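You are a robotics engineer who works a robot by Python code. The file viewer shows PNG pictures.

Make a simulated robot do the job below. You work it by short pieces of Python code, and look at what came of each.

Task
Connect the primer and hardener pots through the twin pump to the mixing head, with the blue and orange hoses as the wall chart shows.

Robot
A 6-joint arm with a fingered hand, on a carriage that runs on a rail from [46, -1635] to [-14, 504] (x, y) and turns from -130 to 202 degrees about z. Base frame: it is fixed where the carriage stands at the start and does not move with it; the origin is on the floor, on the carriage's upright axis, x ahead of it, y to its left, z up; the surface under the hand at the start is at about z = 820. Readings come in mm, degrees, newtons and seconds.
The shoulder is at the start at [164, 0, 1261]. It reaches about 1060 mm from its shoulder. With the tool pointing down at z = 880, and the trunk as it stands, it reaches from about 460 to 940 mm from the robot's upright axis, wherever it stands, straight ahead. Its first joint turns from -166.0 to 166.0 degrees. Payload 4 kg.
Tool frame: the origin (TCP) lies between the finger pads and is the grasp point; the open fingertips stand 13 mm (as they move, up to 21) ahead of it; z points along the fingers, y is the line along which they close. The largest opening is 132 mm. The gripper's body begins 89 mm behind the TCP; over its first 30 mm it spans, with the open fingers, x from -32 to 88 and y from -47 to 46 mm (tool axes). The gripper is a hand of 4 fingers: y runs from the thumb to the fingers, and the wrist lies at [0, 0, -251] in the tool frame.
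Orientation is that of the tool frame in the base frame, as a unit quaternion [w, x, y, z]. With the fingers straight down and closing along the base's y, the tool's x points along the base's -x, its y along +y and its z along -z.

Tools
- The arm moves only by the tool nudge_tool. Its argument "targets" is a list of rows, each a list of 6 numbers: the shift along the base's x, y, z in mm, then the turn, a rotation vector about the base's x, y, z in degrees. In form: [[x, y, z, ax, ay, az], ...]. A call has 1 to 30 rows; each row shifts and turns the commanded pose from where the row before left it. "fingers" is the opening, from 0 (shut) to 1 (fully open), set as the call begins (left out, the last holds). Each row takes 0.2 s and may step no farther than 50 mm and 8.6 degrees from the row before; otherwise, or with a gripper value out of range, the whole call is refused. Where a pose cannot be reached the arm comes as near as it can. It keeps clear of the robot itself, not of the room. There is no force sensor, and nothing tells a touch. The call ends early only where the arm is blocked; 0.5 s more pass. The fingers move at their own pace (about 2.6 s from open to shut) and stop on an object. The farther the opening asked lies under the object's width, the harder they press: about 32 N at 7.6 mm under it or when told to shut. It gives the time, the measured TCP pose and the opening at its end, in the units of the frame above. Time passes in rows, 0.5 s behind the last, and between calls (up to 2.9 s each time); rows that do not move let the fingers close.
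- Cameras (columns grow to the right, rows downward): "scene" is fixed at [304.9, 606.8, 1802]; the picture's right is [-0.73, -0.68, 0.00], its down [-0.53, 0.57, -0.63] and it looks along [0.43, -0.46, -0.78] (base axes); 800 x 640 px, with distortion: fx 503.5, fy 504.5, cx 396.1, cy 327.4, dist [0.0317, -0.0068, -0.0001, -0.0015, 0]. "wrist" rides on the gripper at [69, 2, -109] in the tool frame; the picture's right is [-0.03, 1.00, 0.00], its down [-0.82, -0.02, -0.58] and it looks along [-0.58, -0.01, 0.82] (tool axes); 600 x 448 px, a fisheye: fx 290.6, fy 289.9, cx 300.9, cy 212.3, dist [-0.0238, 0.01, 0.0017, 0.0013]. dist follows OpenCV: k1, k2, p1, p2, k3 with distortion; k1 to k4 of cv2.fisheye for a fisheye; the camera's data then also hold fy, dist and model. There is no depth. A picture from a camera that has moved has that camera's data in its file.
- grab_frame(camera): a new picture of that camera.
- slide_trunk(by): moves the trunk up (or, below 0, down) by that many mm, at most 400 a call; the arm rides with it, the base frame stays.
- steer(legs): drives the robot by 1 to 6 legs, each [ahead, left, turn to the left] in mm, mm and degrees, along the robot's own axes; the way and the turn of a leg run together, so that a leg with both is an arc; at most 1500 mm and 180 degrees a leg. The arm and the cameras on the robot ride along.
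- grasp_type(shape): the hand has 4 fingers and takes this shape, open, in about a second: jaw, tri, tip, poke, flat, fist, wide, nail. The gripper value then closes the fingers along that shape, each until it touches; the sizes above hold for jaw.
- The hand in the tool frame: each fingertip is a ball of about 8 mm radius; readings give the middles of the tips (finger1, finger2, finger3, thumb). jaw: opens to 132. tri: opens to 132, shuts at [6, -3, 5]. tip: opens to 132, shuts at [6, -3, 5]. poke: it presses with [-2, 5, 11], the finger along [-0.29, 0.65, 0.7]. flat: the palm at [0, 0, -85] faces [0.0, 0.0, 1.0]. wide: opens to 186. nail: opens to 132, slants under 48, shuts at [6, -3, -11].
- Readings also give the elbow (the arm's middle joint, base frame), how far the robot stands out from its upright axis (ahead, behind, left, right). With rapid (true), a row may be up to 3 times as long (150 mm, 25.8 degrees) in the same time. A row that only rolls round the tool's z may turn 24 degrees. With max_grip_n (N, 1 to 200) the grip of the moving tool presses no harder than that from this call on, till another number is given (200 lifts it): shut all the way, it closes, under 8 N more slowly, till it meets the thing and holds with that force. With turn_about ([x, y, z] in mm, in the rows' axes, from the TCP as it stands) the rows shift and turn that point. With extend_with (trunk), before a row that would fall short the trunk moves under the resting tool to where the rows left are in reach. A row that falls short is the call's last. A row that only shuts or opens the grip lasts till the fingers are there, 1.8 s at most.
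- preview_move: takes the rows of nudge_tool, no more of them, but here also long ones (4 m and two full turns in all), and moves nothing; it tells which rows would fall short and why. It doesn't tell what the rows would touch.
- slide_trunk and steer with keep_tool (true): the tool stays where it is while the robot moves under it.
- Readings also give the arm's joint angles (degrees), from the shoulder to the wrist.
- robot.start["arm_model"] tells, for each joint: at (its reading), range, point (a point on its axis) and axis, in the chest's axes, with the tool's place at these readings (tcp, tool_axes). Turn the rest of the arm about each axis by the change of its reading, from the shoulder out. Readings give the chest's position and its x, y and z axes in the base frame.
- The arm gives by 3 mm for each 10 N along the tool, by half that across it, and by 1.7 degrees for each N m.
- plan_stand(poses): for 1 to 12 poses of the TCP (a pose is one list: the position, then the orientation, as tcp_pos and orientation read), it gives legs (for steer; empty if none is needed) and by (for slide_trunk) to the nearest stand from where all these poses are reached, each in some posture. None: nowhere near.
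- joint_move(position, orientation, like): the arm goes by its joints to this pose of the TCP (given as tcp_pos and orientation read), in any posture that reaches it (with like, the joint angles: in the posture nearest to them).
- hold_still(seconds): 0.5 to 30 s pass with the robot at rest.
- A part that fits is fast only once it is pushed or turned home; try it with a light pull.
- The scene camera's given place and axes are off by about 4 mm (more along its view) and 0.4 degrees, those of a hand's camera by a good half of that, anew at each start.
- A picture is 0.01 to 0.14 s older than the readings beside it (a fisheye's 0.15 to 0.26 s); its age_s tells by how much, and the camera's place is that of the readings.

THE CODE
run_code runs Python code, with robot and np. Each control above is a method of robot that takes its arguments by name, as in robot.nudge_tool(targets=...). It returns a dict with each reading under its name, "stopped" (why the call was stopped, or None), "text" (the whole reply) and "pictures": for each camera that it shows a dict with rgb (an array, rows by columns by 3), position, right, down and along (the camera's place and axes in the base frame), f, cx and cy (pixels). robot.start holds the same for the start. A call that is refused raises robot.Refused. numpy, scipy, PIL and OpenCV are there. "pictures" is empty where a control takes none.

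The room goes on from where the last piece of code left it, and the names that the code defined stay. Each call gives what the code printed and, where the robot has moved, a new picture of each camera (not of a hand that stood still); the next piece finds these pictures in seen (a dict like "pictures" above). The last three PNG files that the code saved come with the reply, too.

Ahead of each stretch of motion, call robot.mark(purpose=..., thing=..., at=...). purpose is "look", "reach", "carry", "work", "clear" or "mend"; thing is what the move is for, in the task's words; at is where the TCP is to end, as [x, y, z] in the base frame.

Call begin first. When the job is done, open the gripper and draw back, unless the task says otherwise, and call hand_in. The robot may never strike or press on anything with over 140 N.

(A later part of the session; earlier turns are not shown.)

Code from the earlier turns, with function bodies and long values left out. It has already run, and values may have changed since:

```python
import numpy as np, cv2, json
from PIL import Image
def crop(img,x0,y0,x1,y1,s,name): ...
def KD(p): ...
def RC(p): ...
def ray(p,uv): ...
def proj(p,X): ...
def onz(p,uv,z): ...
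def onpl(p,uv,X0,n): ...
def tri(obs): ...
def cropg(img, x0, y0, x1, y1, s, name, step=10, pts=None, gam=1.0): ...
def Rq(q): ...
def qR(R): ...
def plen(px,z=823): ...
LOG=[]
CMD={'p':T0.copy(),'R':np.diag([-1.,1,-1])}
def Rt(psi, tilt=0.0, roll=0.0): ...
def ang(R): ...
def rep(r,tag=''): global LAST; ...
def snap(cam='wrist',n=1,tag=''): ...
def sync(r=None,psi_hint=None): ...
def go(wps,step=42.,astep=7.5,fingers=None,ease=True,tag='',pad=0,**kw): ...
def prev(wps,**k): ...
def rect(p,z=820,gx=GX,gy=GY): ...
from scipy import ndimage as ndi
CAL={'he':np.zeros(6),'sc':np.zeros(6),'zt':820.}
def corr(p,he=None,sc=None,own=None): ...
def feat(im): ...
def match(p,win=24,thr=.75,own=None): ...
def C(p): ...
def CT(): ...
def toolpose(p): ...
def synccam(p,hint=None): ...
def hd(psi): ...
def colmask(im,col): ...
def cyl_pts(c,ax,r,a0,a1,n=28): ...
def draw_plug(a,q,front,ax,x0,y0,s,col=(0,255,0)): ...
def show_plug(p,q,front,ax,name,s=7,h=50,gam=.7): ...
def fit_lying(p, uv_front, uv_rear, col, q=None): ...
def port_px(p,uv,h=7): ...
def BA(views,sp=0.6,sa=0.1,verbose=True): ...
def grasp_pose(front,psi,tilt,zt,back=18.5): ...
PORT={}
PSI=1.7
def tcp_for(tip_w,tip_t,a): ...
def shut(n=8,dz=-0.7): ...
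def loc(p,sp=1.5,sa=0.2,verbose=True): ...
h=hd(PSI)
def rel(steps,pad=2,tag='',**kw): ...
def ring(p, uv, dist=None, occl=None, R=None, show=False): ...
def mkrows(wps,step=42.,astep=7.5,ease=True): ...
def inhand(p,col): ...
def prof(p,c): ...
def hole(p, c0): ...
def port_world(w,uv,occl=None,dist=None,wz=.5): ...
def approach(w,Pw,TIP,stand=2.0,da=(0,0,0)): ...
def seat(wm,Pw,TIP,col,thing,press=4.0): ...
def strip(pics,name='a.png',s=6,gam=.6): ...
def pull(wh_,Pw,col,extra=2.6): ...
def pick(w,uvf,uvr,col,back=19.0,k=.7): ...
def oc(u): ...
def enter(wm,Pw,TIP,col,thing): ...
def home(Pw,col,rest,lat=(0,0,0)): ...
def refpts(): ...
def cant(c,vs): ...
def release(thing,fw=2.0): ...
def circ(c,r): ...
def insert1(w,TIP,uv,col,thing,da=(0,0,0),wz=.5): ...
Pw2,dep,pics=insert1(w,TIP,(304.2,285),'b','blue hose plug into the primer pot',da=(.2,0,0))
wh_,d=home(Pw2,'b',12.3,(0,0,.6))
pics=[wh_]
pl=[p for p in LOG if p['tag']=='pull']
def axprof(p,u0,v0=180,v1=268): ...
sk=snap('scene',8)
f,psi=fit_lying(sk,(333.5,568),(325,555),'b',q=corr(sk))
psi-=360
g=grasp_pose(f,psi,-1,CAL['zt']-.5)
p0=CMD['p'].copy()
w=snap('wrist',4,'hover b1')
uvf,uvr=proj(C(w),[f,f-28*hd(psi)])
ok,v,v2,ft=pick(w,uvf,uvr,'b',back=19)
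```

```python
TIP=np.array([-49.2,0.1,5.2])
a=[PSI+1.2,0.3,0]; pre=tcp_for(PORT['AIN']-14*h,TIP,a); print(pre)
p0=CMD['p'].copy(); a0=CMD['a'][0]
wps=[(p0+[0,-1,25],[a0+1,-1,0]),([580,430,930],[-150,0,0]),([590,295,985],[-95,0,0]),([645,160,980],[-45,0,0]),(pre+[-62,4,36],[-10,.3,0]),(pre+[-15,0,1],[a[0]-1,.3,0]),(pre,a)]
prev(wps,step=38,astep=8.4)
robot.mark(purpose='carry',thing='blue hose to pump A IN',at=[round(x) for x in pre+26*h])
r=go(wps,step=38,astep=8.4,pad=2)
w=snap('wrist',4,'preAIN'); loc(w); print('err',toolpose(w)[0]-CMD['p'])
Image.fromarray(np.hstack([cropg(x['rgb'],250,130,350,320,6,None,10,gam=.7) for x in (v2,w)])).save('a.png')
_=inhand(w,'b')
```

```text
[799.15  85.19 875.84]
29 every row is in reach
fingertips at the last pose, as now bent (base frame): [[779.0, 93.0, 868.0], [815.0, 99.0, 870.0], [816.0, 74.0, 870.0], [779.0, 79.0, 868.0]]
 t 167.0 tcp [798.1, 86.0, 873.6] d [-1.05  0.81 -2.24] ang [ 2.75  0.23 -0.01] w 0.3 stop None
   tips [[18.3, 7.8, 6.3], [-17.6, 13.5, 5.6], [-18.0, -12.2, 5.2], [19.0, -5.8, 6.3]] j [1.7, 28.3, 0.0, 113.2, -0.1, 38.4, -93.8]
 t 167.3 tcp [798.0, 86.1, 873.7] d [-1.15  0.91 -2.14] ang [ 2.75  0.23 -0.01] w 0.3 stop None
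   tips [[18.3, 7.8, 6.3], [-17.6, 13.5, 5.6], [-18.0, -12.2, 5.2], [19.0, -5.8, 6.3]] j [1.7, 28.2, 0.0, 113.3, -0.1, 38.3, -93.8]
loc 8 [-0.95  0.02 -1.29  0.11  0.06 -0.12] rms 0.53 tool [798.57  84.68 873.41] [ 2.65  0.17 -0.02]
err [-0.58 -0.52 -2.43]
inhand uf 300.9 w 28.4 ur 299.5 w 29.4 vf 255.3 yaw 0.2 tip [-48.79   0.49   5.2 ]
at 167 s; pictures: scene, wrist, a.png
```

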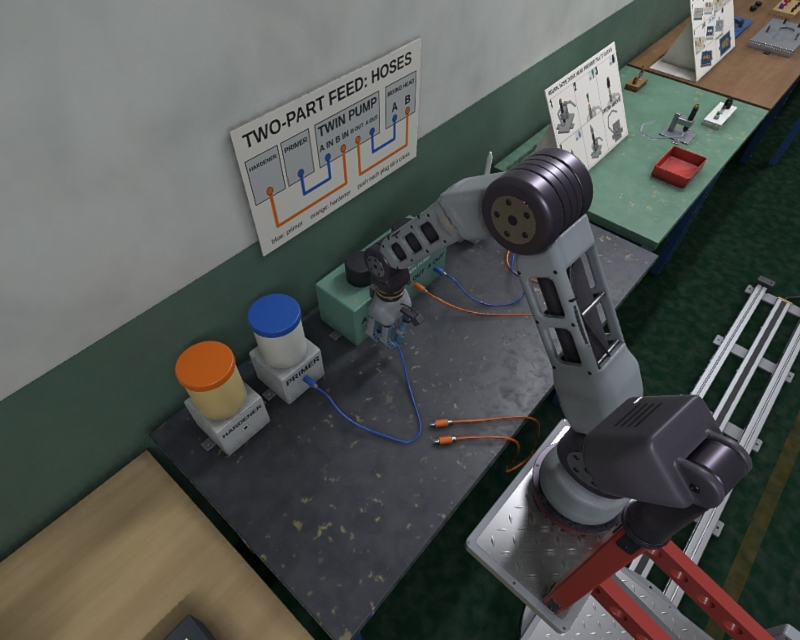

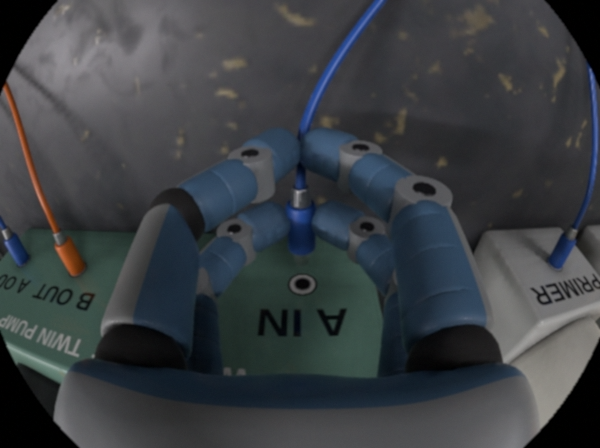

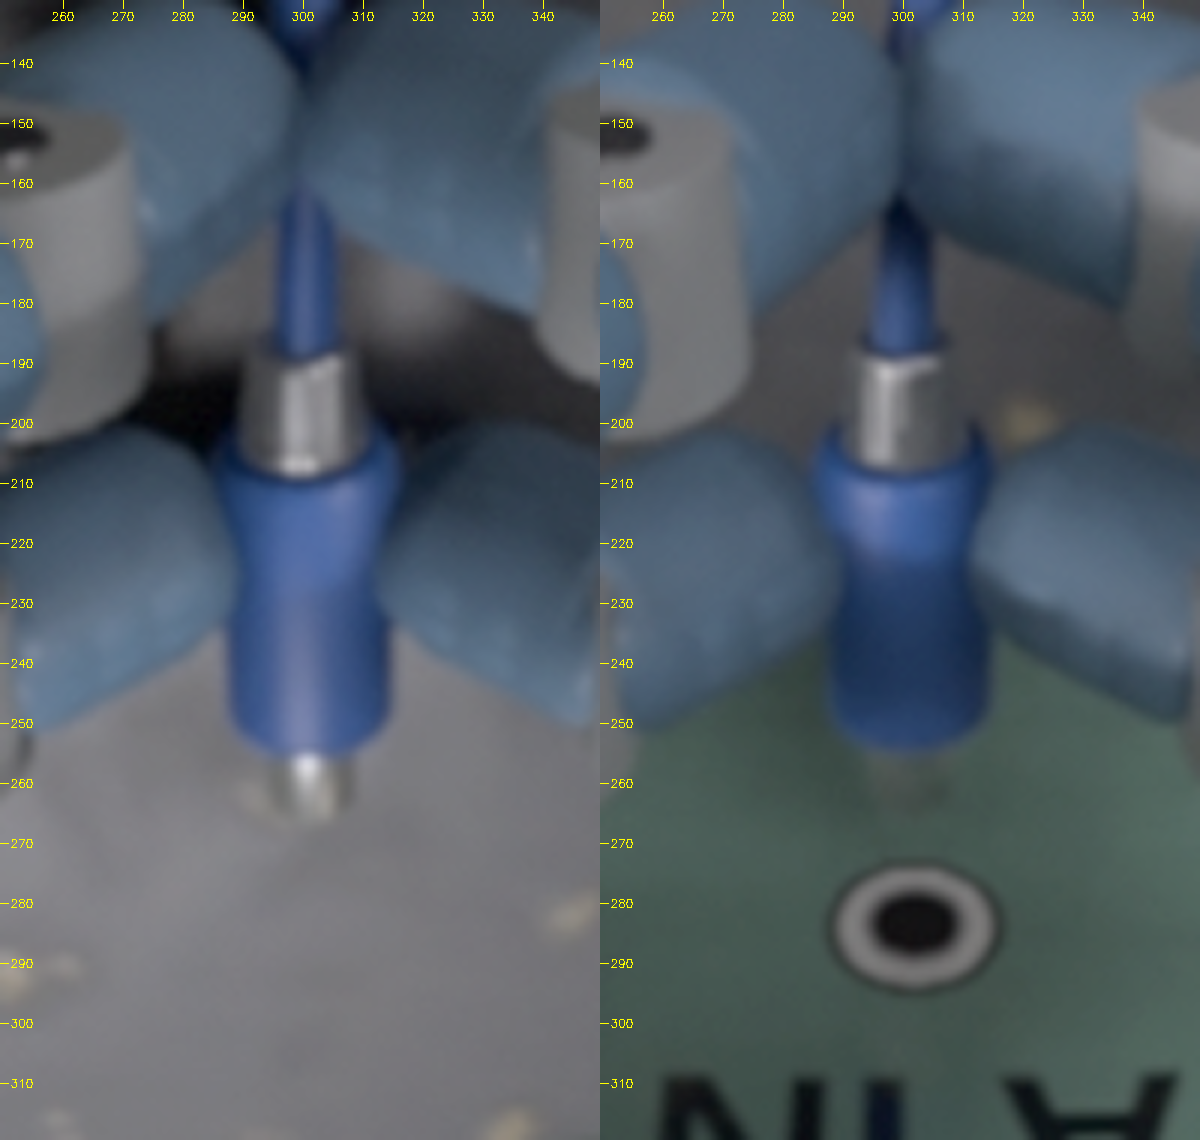

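```python
def insert1(w,TIP,uv,col,thing,da=(0,0,0),wz=.4):
    Pw=port_world(w,port_px(w,uv,9),wz=wz)
    T,R=toolpose(w); dz=(Pw-(T+R@TIP))[2]
    approach(w,Pw-[0,0,.15*dz],TIP,stand=2.5,da=np.array(da,float)); ut=proj(CT(),TIP); pics=[]; dep=None
    for it in range(3):
        wm=snap('wrist',4,'mouth'); loc(wm); T,R=toolpose(wm); print('err',T-CMD['p'],'tip-port',T+R@TIP-Pw)
        Pw2=port_world(wm,proj(C(wm),Pw),lambda u: u[1]<ut[1]-1 and abs(u[0]-ut[0])<14,164,wz=wz); e=T+R@TIP-Pw2; lat=e-(e@h)*h; print('tip-port',e)
        pics.append(wm)
        if np.linalg.norm(lat)<1.0:
            we_,dep=enter(wm,Pw2,TIP,col,thing); pics.append(we_); break
        if it==2 or np.linalg.norm(lat)>3: break
        rel([-lat*[1,.9,.55]],pad=2,tag='trim')
    strip(pics[-3:],s=6); return Pw2,dep,pics
TIP=np.array([-48.7,0.35,5.3])
Pw2,dep,pics=insert1(w,TIP,(302,283.7),'b','blue hose plug into pump A IN',da=(-.8,0,0))
```

```text
ring [-63.35   0.27   2.28] [301.99 283.72] 72 0.042 [861.84  87.87 871.32] [862.34  87.89 870.9 ]
move [12.29  1.21  2.46]
approach t 168.8 tcp [809.8, 86.6, 878.3] d [-1.64  0.2  -0.  ] ang [ 2.06  0.11 -0.  ] w 0.3 stop None
   tips [[18.3, 7.8, 6.3], [-17.6, 13.5, 5.6], [-18.0, -12.2, 5.2], [19.0, -5.8, 6.3]] j [1.5, 29.0, 0.0, 111.2, -0.1, 39.7, -93.2]
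loc 8 [-0.18 -0.13 -0.32  0.02 -0.01 -0.06] rms 0.36 tool [809.23  85.58 876.33] [2.14 0.21 0.06]
err [-2.21 -0.82 -1.98] tip-port [-4.14 -0.12  0.05]
ring [-53.2    0.32   5.87] [301.64 267.61] 49 0.035 [862.4   87.89 870.65] [862.13  87.89 870.9 ]
tip-port [-4.39 -0.13  0.45]
enter t 170.1 tcp [818.7, 88.1, 876.6] d [-1.63  1.43 -1.34] ang [ 2.06 -0.    0.  ] w 0.3 stop None
   tips [[18.3, 7.8, 6.3], [-17.6, 13.5, 5.6], [-18.0, -12.2, 5.2], [19.0, -5.8, 6.3]] j [1.5, 30.0, 0.0, 109.4, -0.1, 40.6, -93.1]
loc 9 [-0.59 -1.23 -0.68  0.09  0.01 -0.09] rms 0.72 tool [817.85  86.15 875.96] [2.22 0.12 0.05]
inhand uf 301.0 w 27.8 ur 299.2 w 29.4 vf 254.3 yaw 0.7 tip [-48.02   0.66   5.2 ]
tip-port [4.22 0.51 0.02]
at 170 s; pictures: scene, wrist, a.png
```

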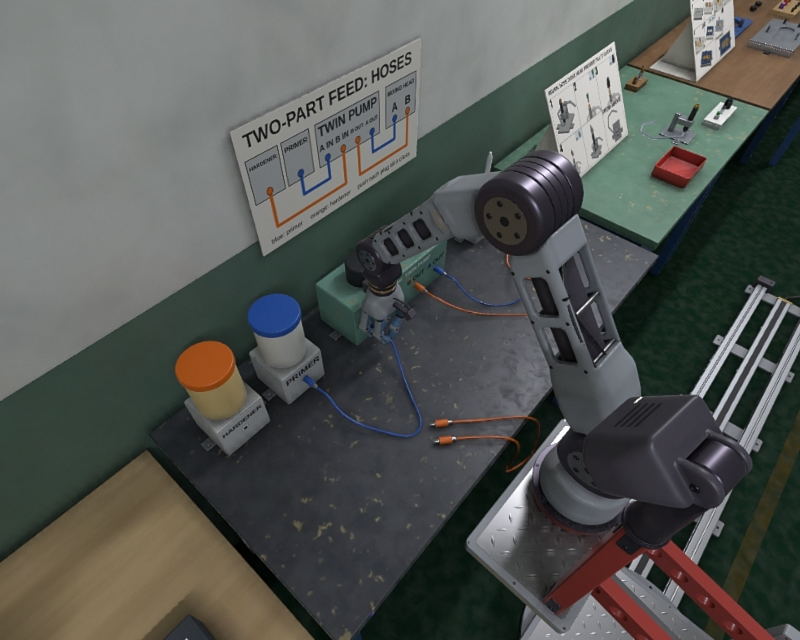

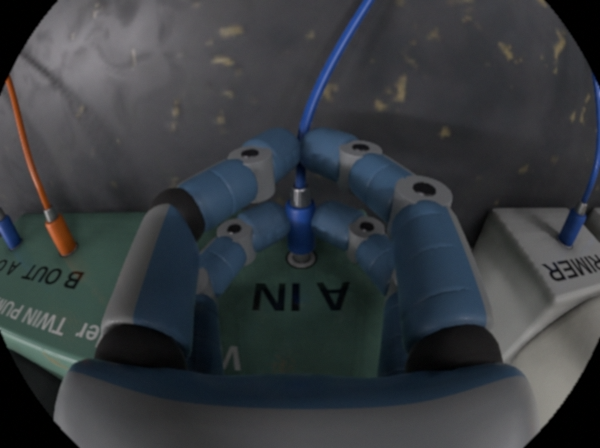

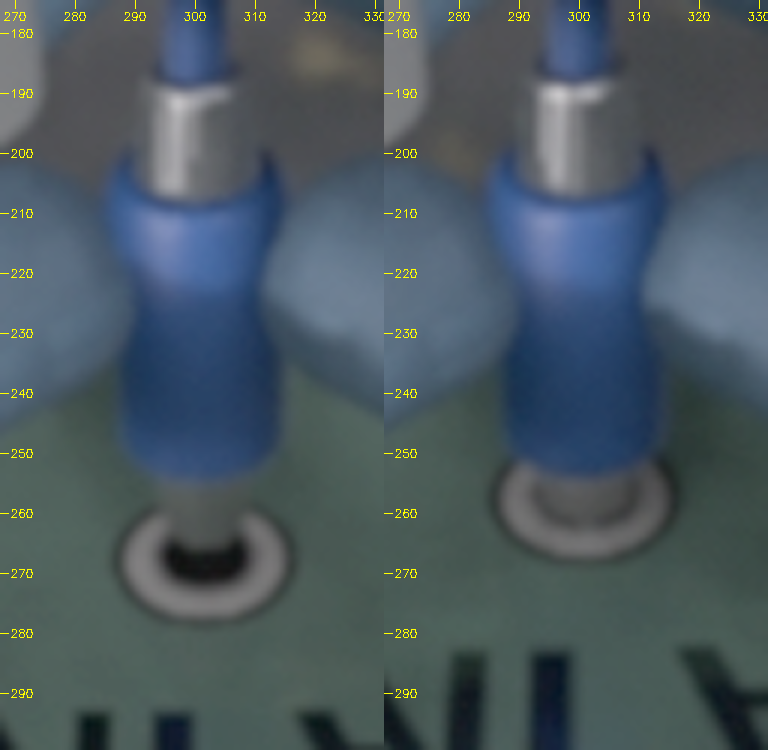

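```python
PORT['AIN']=Pw2
wh_,d=home(Pw2,'b',12.3,(0,0,.3)); pics=[wh_]
if d>11: pics.append(pull(wh_,Pw2,'b',extra=1.5))
strip(pics,s=8)
sk=snap('scene',6)
O1=fit_lying(sk,(434.5,423.5),(447.3,421.5),'o',q=corr(sk)); O2=fit_lying(sk,(438.5,440.5),(451,438.5),'o',q=corr(sk)); print(O1,O2)
cropg(sk['rgb'],380,380,560,490,6,'b.png',10,gam=.7);
```

```text
home t 172.0 tcp [827.2, 86.7, 877.9] d [-5.43 -0.33 -0.34] ang [ 2.06 -0.23  0.  ] w 0.3 stop None
   tips [[18.6, 6.7, 6.6], [-18.3, 11.6, 4.6], [-18.0, -12.2, 5.2], [18.8, -6.3, 7.4]] j [1.5, 31.0, 0.0, 107.4, -0.1, 41.8, -93.1]
loc 6 [-1.13 -0.26 -0.41 -0.    0.06 -0.01] rms 0.34 tool [827.4   86.04 876.29] [ 2.17 -0.25  0.  ]
inhand uf 301.5 w 28.9 ur 298.6 w 28.6 vf 252.6 yaw 2.1 tip [-46.78   1.22   5.2 ]
depth 11.819432540300175 lag 5.249681365520666
pull t 173.1 tcp [825.5, 87.2, 877.5] d [-0.38  0.37 -0.74] ang [ 2.06  0.46 -0.12] w 0.3 stop None
   tips [[18.2, 8.3, 6.2], [-18.4, 13.0, 4.9], [-17.9, -13.6, 4.4], [19.5, -5.9, 5.7]] j [1.4, 30.5, 0.0, 108.2, -0.1, 40.9, -92.9]
loc 7 [-0.42 -0.5  -1.3   0.1   0.03 -0.14] rms 0.61 tool [825.98  86.73 876.76] [2.06 0.46 0.06]
inhand uf 300.2 w 28.9 ur 298.7 w 29.1 vf 253.9 yaw 0.3 tip [-47.73   0.11   5.2 ]
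depth 11.439360356208681 lag -0.0969353834541319
(array([588.27, 164.65, 828.79]), np.float64(52.865449409663306)) (array([557.56, 189.55, 828.79]), np.float64(51.97887156920323))
at 173 s; pictures: scene, wrist, a.png, b.png
```

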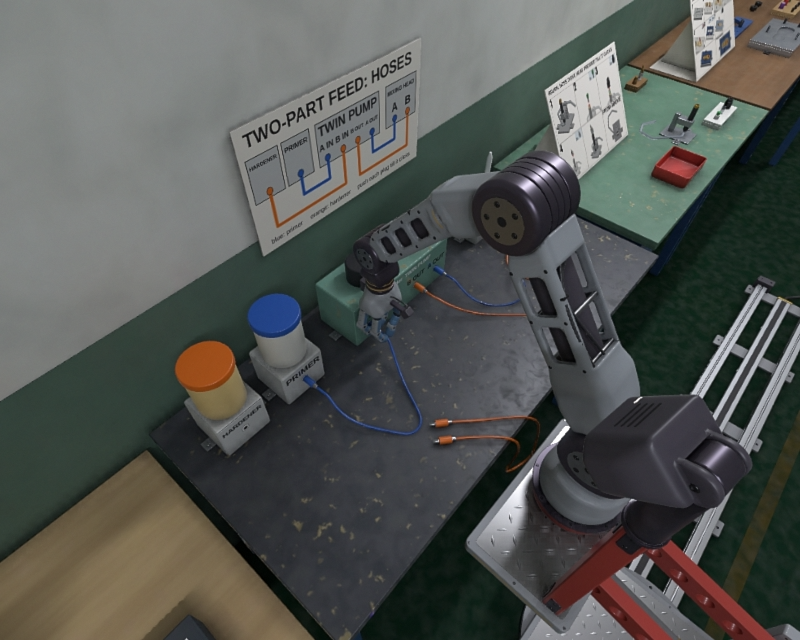

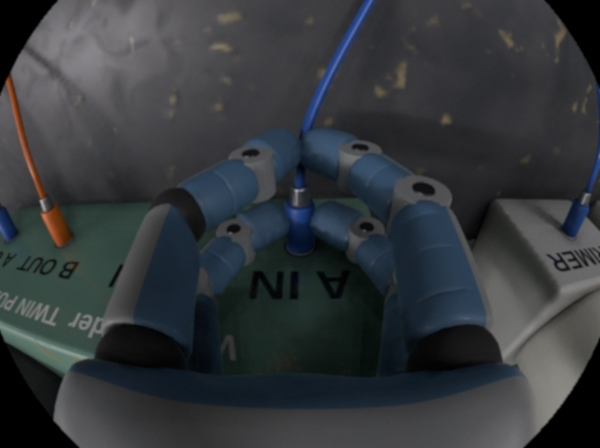

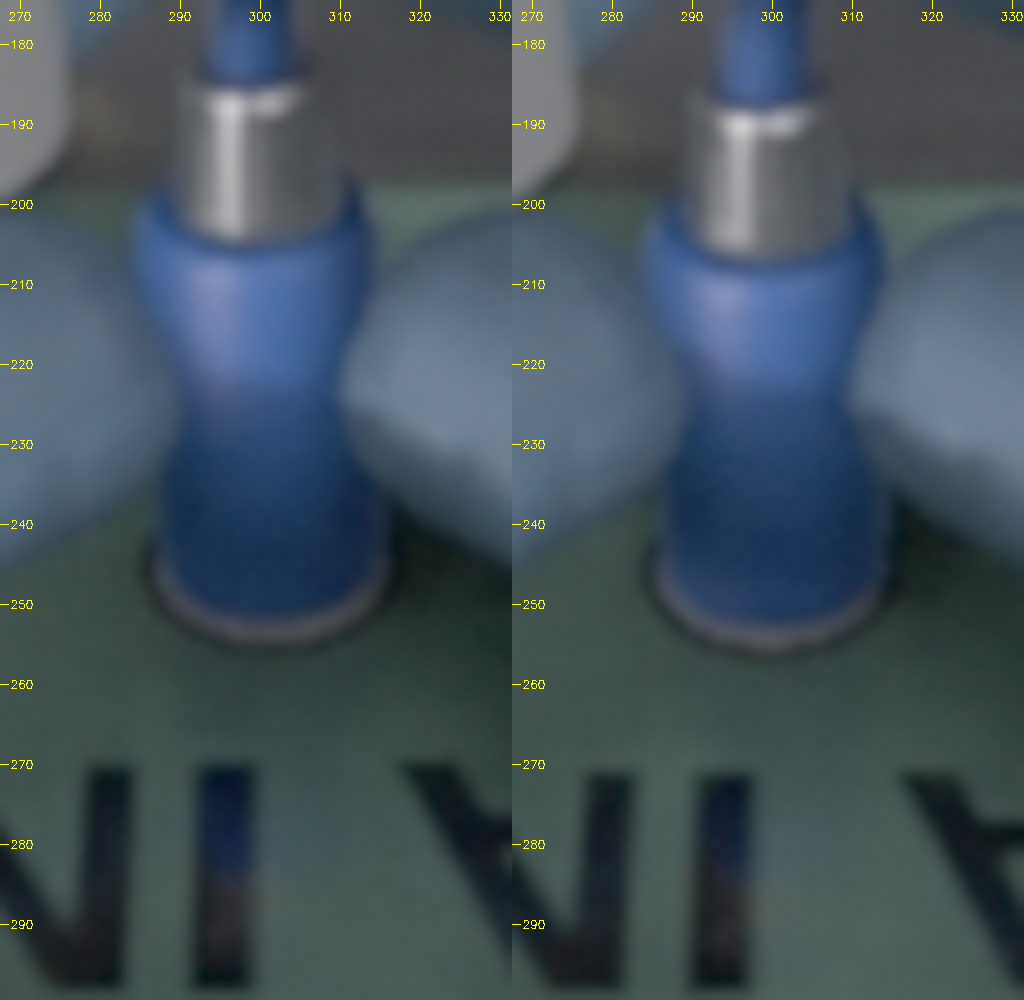

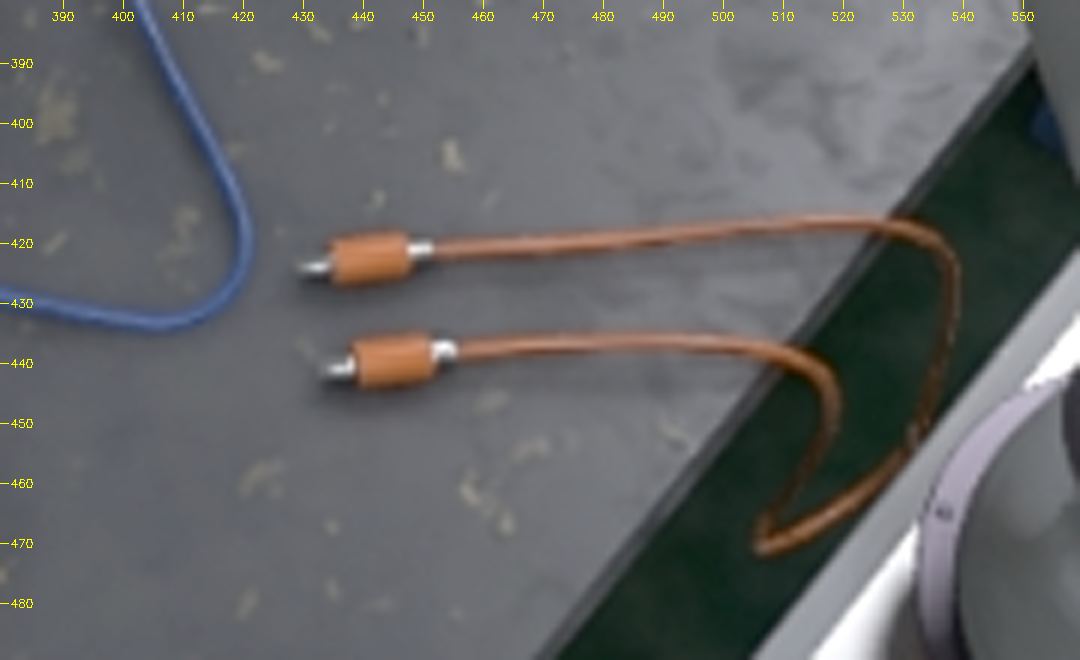

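```python
release('blue hose plug in pump A IN',1.5)
f,psi=O1; g=grasp_pose(f,psi,-1,CAL['zt']-.5); print(g)
robot.mark(purpose='reach',thing='second orange hose',at=[round(v) for v in g])
p0=CMD['p'].copy()
r=go([(p0+[-12,0,25],[2,0,0]),(p0+[-55,5,62],[10,0,0]),([690,110,945],[26,0,0])],step=35,astep=8.4)
r=rep(robot.steer(legs=[[4.3,-155,0]],keep_tool=True)); print(r['robot x, y, heading'],r['chest position'])
sync()
wps=[(g+[30,-4,80],[psi-7,-1,0]),(g+[0,0,36],[psi,-1,0])]; prev(wps+[(g,[psi,-1,0])],step=30)
r=go(wps,step=30,astep=8.4,pad=2)
w=snap('wrist',4,'hover o1'); loc(w); print('err',toolpose(w)[0]-CMD['p'])
cropg(w['rgb'],200,80,400,300,4,'b.png',20,gam=.7)
uvf,uvr=proj(C(w),[f,f-28*hd(psi)])
ok,v,v2,ft=pick(w,uvf,uvr,'o',back=19)
if ok: TIP,yw=inhand(v2,'o'); loc(v2)
```

```text
open t 174.0 tcp [827.3, 86.7, 877.9] d [-0.08 -0.18 -0.34] ang [ 2.18  0.23 -0.  ] w 26.9 stop None
   tips [[18.4, 21.6, 4.6], [-17.8, 20.5, 6.0], [-18.0, -22.0, 5.5], [17.4, -20.7, 5.1]] j [1.4, 30.6, 0.0, 108.0, -0.1, 41.2, -93.1]
[566.29 135.62 834.2 ]
 t 176.3 tcp [689.7, 110.8, 944.3] d [-0.3  0.8 -0.7] ang [26.24 -0.03 -0.11] w 27.3 stop None
   tips [[18.8, 22.4, 6.1], [-17.8, 20.5, 6.0], [-18.0, -22.0, 5.5], [18.4, -20.7, 5.6]] j [-1.7, 10.1, 0.0, 128.4, -0.2, 41.6, -113.9]
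 t 180.3 tcp [690.2, 106.1, 944.9] d [ 0.2 -3.9 -0.1] ang [26.24 -0.14 -0.09] w 27.3 stop None
   tips [[18.8, 22.4, 6.1], [-17.8, 20.5, 6.0], [-18.0, -22.0, 5.5], [18.4, -20.7, 5.6]] j [-23.1, 13.5, 0.0, 123.5, -0.2, 43.1, -92.4]
[0.7, -73.7, 0.5] [302.0, -63.9, 1040.9]
11 every row is in reach
fingertips at the last pose, as now bent (base frame): [[537.0, 134.0, 828.0], [559.0, 162.0, 828.0], [594.0, 136.0, 828.0], [572.0, 107.0, 829.0]]
 t 182.8 tcp [566.0, 134.7, 870.0] d [-0.29 -0.92 -0.2 ] ang [52.82 -1.02 -0.  ] w 27.3 stop None
   tips [[18.8, 22.4, 6.1], [-17.8, 20.5, 6.0], [-18.0, -22.0, 5.5], [18.4, -20.7, 5.6]] j [-36.6, 13.3, 0.0, 141.2, -0.7, 26.4, -105.0]
loc 12 [ 0.3  -0.9   1.14  0.02 -0.09 -0.13] rms 0.36 tool [565.3  134.   870.15] [52.81 -0.91 -0.03]
err [-0.99 -1.63 -0.04]
plug [590.05 165.57 828.79] 50.68809957609682
down t 184.8 tcp [565.2, 138.6, 833.8] d [-2.15  0.45 -0.33] ang [50.57 -0.92 -0.07] w 27.3 stop None
   tips [[18.0, 20.5, 3.6], [-17.8, 20.5, 6.0], [-17.9, -21.0, 5.4], [18.4, -20.7, 5.6]] j [-37.0, 19.0, 0.0, 141.9, -0.8, 20.1, -102.3]
loc 13 [-0.53  0.15 -0.75 -0.09 -0.11 -0.16] rms 0.66 tool [565.69 137.6  834.21] [50.53 -0.87 -0.1 ]
in tool [-37.32  -1.2    4.86] -0.1991102491581671
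shut t 186.7 tcp [566.7, 138.6, 834.9] d [-0.65  0.45  1.17] ang [50.57 -1.08  0.13] w 1.3 stop None
   tips [[17.6, 10.0, 5.5], [-17.4, 14.5, 2.6], [-17.5, -12.1, 4.0], [18.4, -6.6, 6.1]] j [-37.0, 19.1, 0.0, 141.6, -0.7, 20.4, -102.4]
shut t 187.2 tcp [566.6, 138.7, 834.8] d [-0.75  0.55  1.07] ang [50.57 -1.08  0.13] w 1.2 stop None
   tips [[17.8, 9.9, 6.5], [-17.4, 14.5, 2.6], [-17.5, -12.1, 4.0], [18.4, -6.6, 6.1]] j [-37.0, 19.1, 0.0, 141.6, -0.7, 20.4, -102.4]
inhand uf 301.6 w 30.2 ur 301.8 w 32.3 vf 254.9 yaw -1.6 tip [-48.46   0.34   5.2 ]
loc 15 [-0.22 -0.21 -0.87 -0.01 -0.1  -0.07] rms 0.55 tool [566.35 138.21 834.44] [50.59 -1.   -0.  ]
at 187 s; pictures: scene, wrist, b.png, a.png
```

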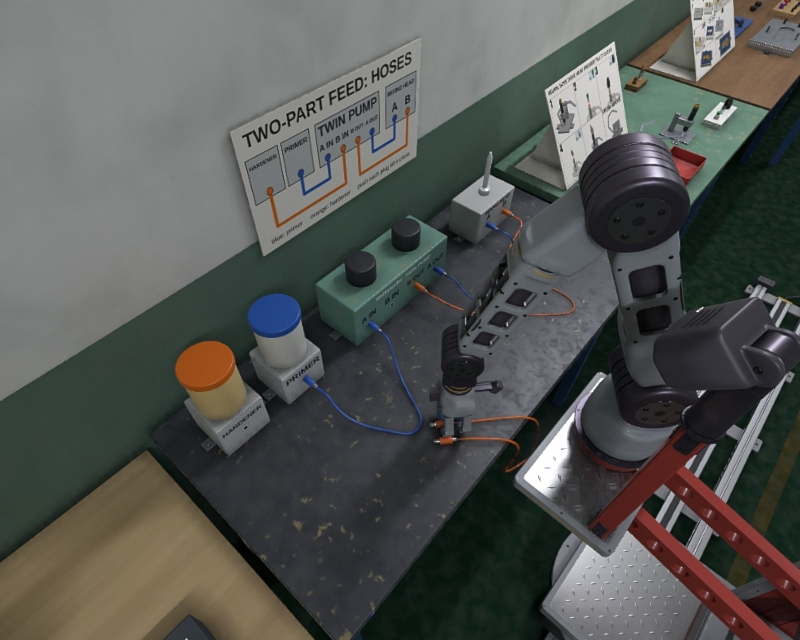

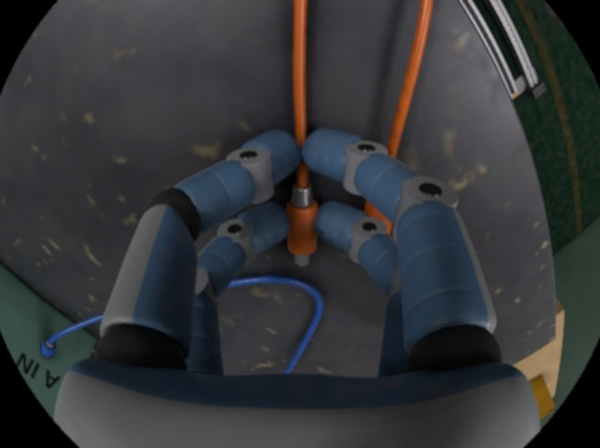

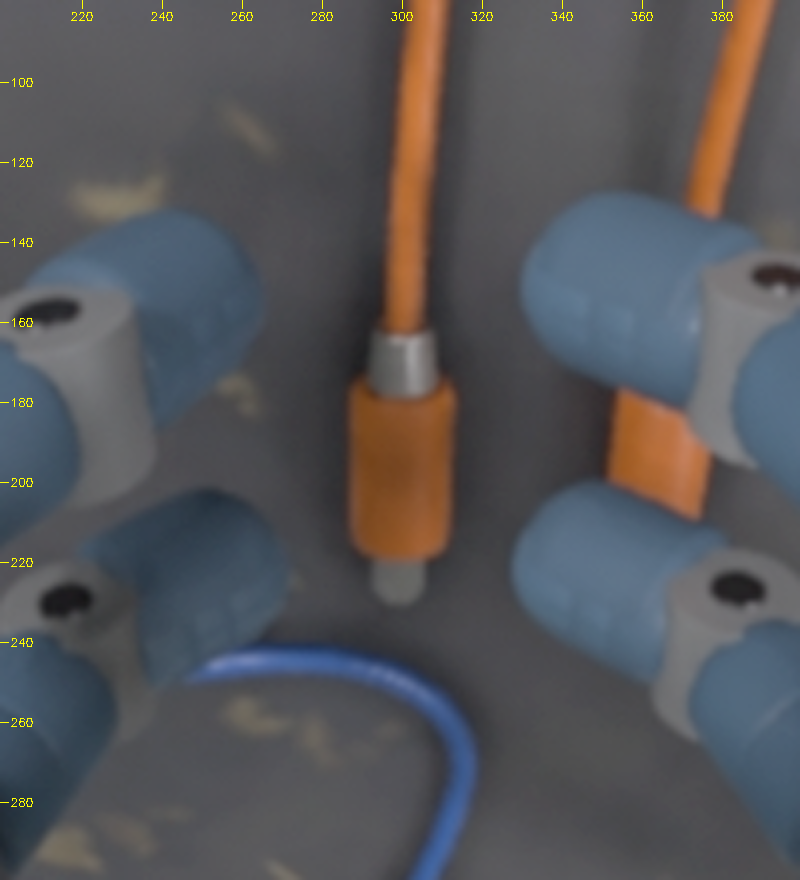

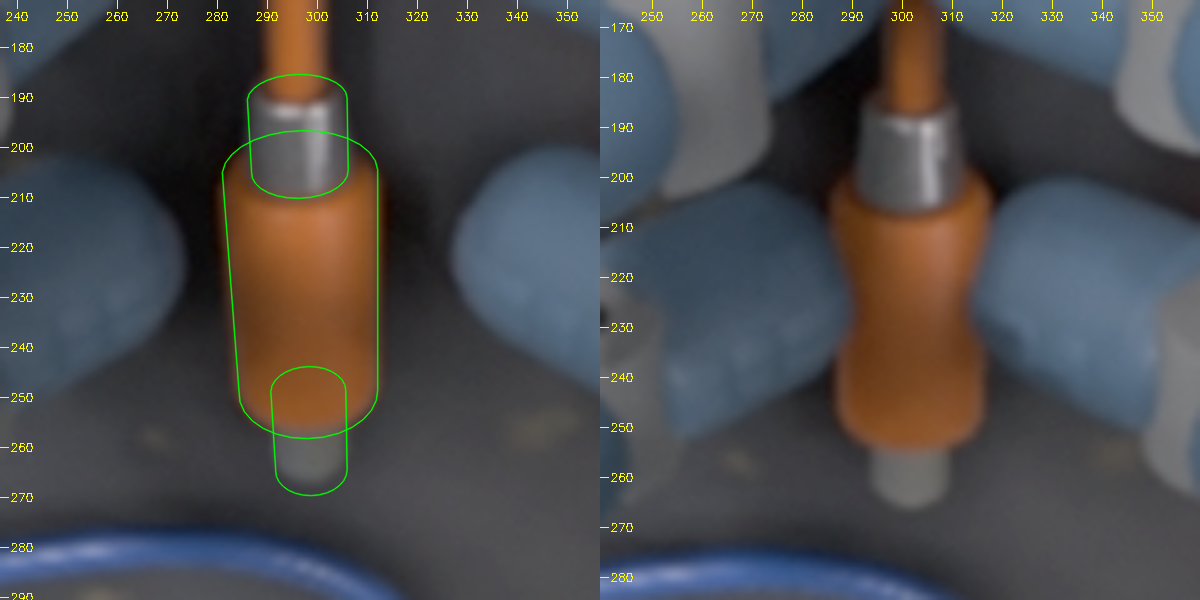

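```python
a=[PSI+1.2,0.3,0]; pre=tcp_for(PORT['BIN']-14*h,TIP,a); print(pre)
p0=CMD['p'].copy(); a0=CMD['a'][0]
wps=[(p0+[1,0,24],[a0-1,-1,0]),([620,100,910],[35,0,0]),([705,35,912],[15,0,0]),(pre+[-42,3,16],[a[0]+2,.3,0]),(pre+[-14,0,1],a),(pre,a)]
robot.mark(purpose='carry',thing='orange hose to pump B IN',at=[round(x) for x in pre+26*h])
r=go(wps,step=26,astep=7,pad=2)
w=snap('wrist',4,'preBIN'); loc(w); print('err',toolpose(w)[0]-CMD['p'])
Image.fromarray(np.hstack([cropg(x['rgb'],250,130,350,320,6,None,10,gam=.7) for x in (v2,w)])).save('a.png')
TIP,yw=inhand(w,'o')
```

```text
[802.2    4.59 875.85]
 t 191.1 tcp [800.8, 3.4, 873.7] d [-1.4  -1.19 -2.15] ang [ 2.98  0.45 -0.24] w 1.2 stop None
   tips [[17.8, 9.9, 6.5], [-17.4, 14.5, 2.6], [-17.5, -12.1, 4.0], [18.4, -6.6, 6.1]] j [-7.2, 28.3, 0.0, 112.9, -0.3, 38.3, -84.9]
loc 9 [ 0.71 -0.92 -2.   -0.05 -0.05  0.03] rms 0.59 tool [800.76   2.12 873.64] [ 2.9   0.6  -0.11]
err [-1.44 -2.47 -2.21]
inhand uf 301.2 w 28.7 ur 300.9 w 31.9 vf 254.8 yaw -1.1 tip [-48.43   0.29   5.2 ]
at 191 s; pictures: scene, wrist, a.png
```

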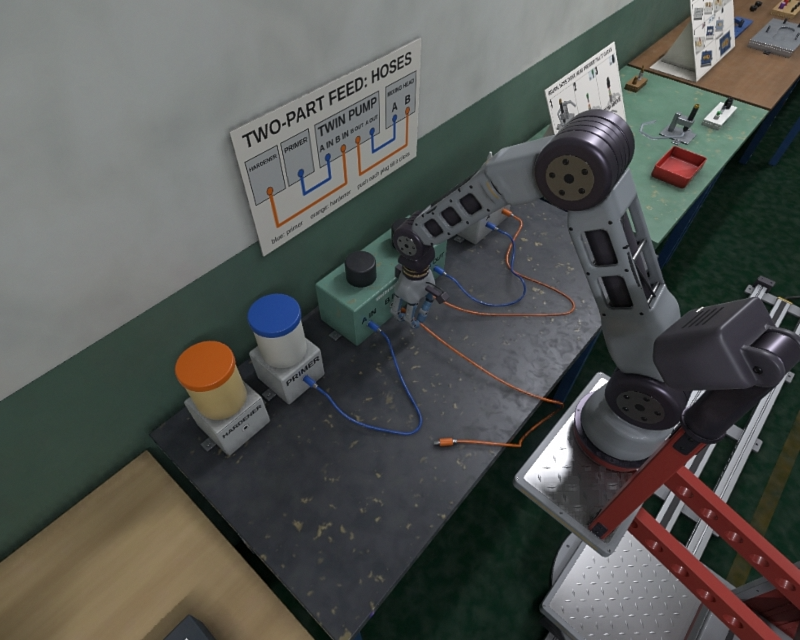

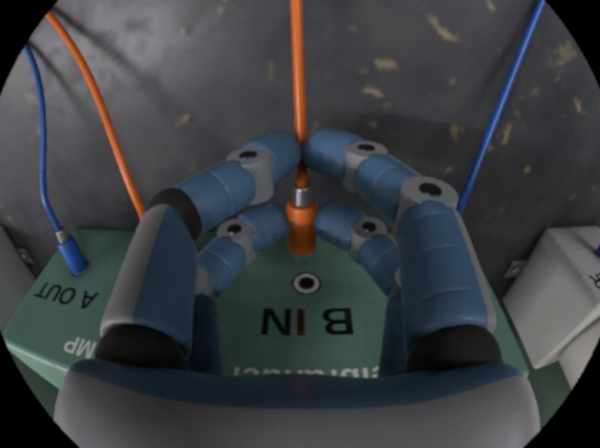

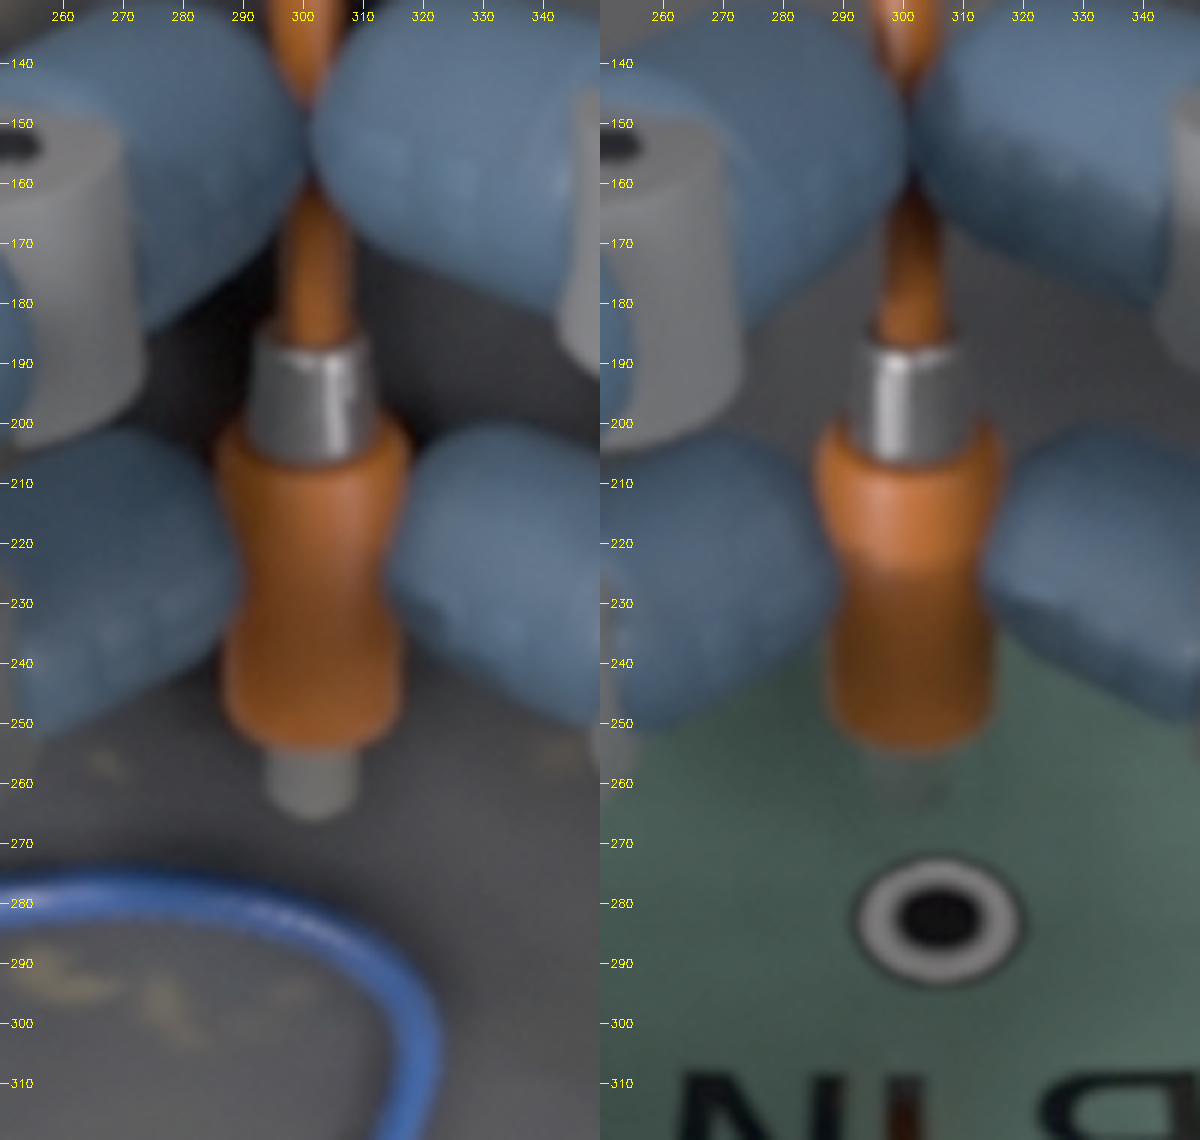

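```python
TIP=np.array([-48.3,0.3,5.1])
Pw2,dep,pics=insert1(w,TIP,(306,283),'o','orange hose plug into pump B IN',da=(-.2,0,0))
```

```text
ring [-63.21   2.63   2.82] [305.98 282.81] 72 0.042 [863.78   7.94 871.47] [864.47   7.97 870.9 ]
move [12.52  3.19  1.87]
approach t 192.6 tcp [814.7, 5.8, 876.5] d [-0.01 -1.98 -1.22] ang [ 2.98  0.45 -0.24] w 1.2 stop None
   tips [[17.8, 9.9, 6.5], [-17.4, 14.5, 2.6], [-17.5, -12.1, 4.0], [18.4, -6.6, 6.1]] j [-7.4, 29.5, 0.0, 110.5, -0.3, 39.6, -84.7]
loc 9 [-1.59 -0.38  0.29  0.07  0.04 -0.05] rms 0.59 tool [813.33   6.29 875.85] [ 2.94  0.54 -0.01]
err [-1.38 -1.49 -1.87] tip-port [-2.46  1.12 -0.04]
ring [-51.66  -0.9    6.27] [299.44 265.29] 47 0.015 [865.03   8.04 870.06] [864.14   8.03 870.9 ]
tip-port [-3.07  1.03  0.8 ]
trim t 193.3 tcp [812.8, 5.3, 877.8] d [-1.95 -1.47  0.53] ang [ 2.98  0.45 -0.24] w 1.2 stop None
   tips [[17.8, 9.9, 6.5], [-17.4, 14.5, 2.6], [-17.5, -12.1, 4.0], [18.4, -6.6, 6.1]] j [-7.2, 29.4, 0.0, 110.5, -0.3, 39.6, -84.9]
loc 9 [-0.7  -0.88 -0.29  0.07  0.   -0.04] rms 0.69 tool [813.8    4.3  875.48] [ 2.94  0.47 -0.06]
err [-0.95 -2.46 -1.79] tip-port [-2.   -0.87 -0.47]
ring [-51.52   1.11   5.88] [302.97 265.55] 47 0.026 [865.24   8.06 870.02] [864.32   8.03 870.9 ]
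tip-port [-2.81 -0.96  0.4 ]
enter t 194.6 tcp [821.2, 6.3, 874.9] d [-0.86 -1.39 -2.05] ang [ 2.98  0.34 -0.24] w 1.0 stop None
   tips [[17.8, 9.9, 6.5], [-17.8, 12.0, 4.4], [-17.9, -11.6, 4.6], [18.4, -6.6, 6.1]] j [-7.3, 30.3, 0.0, 109.1, -0.3, 40.3, -84.8]
loc 7 [-0.91 -0.19 -1.64  0.01 -0.02 -0.11] rms 0.71 tool [820.49   6.19 874.34] [ 2.88  0.47 -0.07]
inhand uf 300.8 w 28.5 ur 300.6 w 31.8 vf 253.8 yaw -1.3 tip [-47.66  -0.     5.2 ]
tip-port [ 3.89  0.87 -0.74]
at 195 s; pictures: scene, wrist, a.png
```

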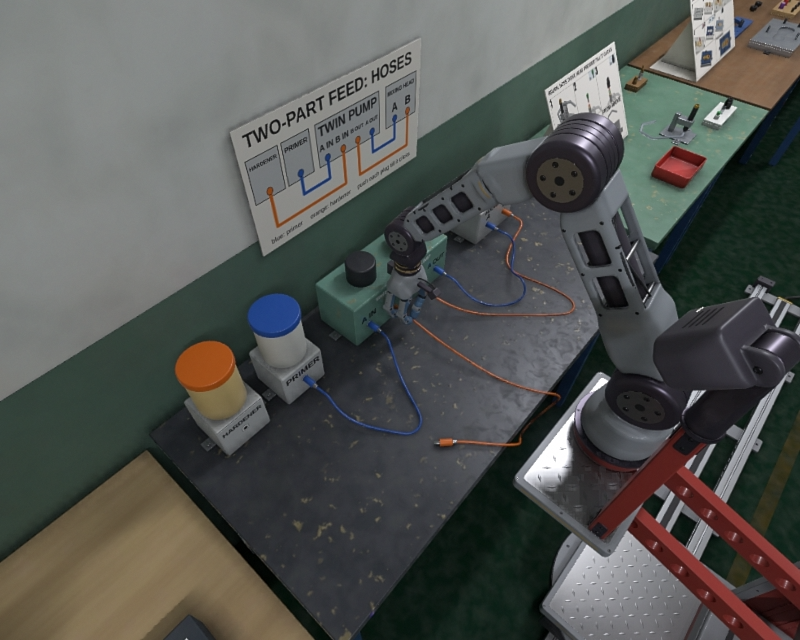

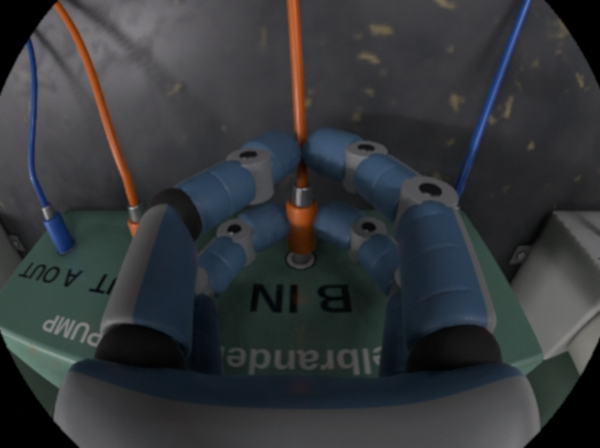

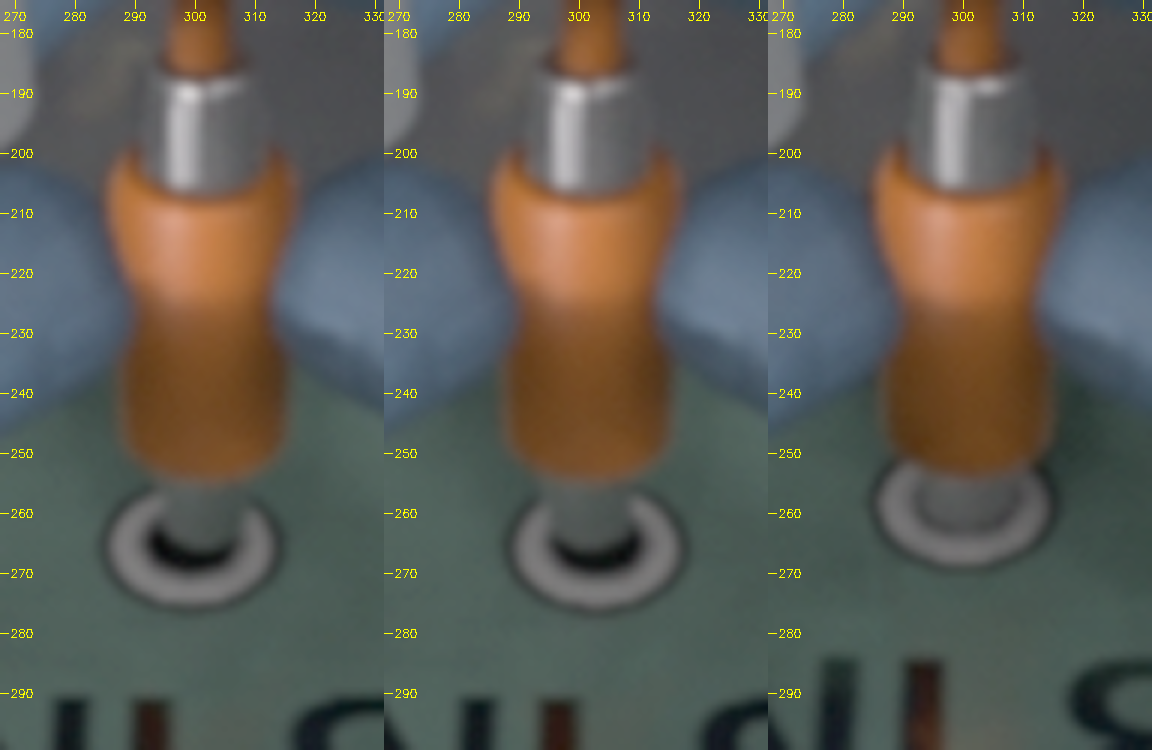

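```python
PORT['BIN']=Pw2
wh_,d=home(Pw2,'o',12.6,(0,0,.3)); pics=[wh_]
if d>11: pics.append(pull(wh_,Pw2,'o',extra=1.8))
strip(pics,s=8)
sk=snap('scene',6)
O2=fit_lying(sk,(439,442.5),(452,441.5),'o',q=corr(sk)); print(O2)
a_=cropg(sk['rgb'],400,360,580,480,6,None,10,gam=.7); draw_plug(a_,corr(sk),O2[0],hd(O2[1]),400,360,6); Image.fromarray(a_).save('b.png')
```

```text
home t 196.1 tcp [828.8, 7.7, 876.7] d [-5.85 -0.37 -0.55] ang [ 2.98  0.11 -0.12] w 0.6 stop None
   tips [[18.6, 6.5, 4.9], [-18.3, 12.7, 3.4], [-17.4, -10.6, 4.2], [17.3, -3.8, 4.9]] j [-7.2, 31.2, 0.0, 107.2, -0.3, 41.6, -84.9]
loc 7 [-1.13 -0.14 -0.64  0.09 -0.03 -0.04] rms 0.87 tool [829.57   6.43 875.35] [ 2.9   0.15 -0.13]
inhand uf 301.1 w 29.7 ur 300.7 w 31.2 vf 252.6 yaw -0.9 tip [-46.78   0.3    5.2 ]
depth 11.449071814914051 lag 5.128114177758493
pull t 197.2 tcp [828.8, 8.7, 876.5] d [ 1.07  0.84 -0.75] ang [ 2.86  0.68 -0.25] w 0.1 stop None
   tips [[17.8, 6.7, 6.5], [-17.9, 13.4, 4.3], [-17.9, -11.7, 4.2], [17.7, -4.3, 5.0]] j [-7.2, 30.7, 0.0, 107.9, -0.3, 40.7, -84.8]
loc 7 [ 0.52 -0.6  -0.97  0.02 -0.11 -0.05] rms 0.72 tool [828.57   6.32 875.63] [ 2.89  0.81 -0.08]
inhand uf 301.0 w 29.5 ur 300.6 w 31.2 vf 253.5 yaw -1.0 tip [-47.44   0.19   5.2 ]
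depth 11.153820758622285 lag -0.7900882670511319
(array([554.37, 192.38, 828.79]), np.float64(46.97037085493511))
at 197 s; pictures: scene, wrist, a.png, b.png
```

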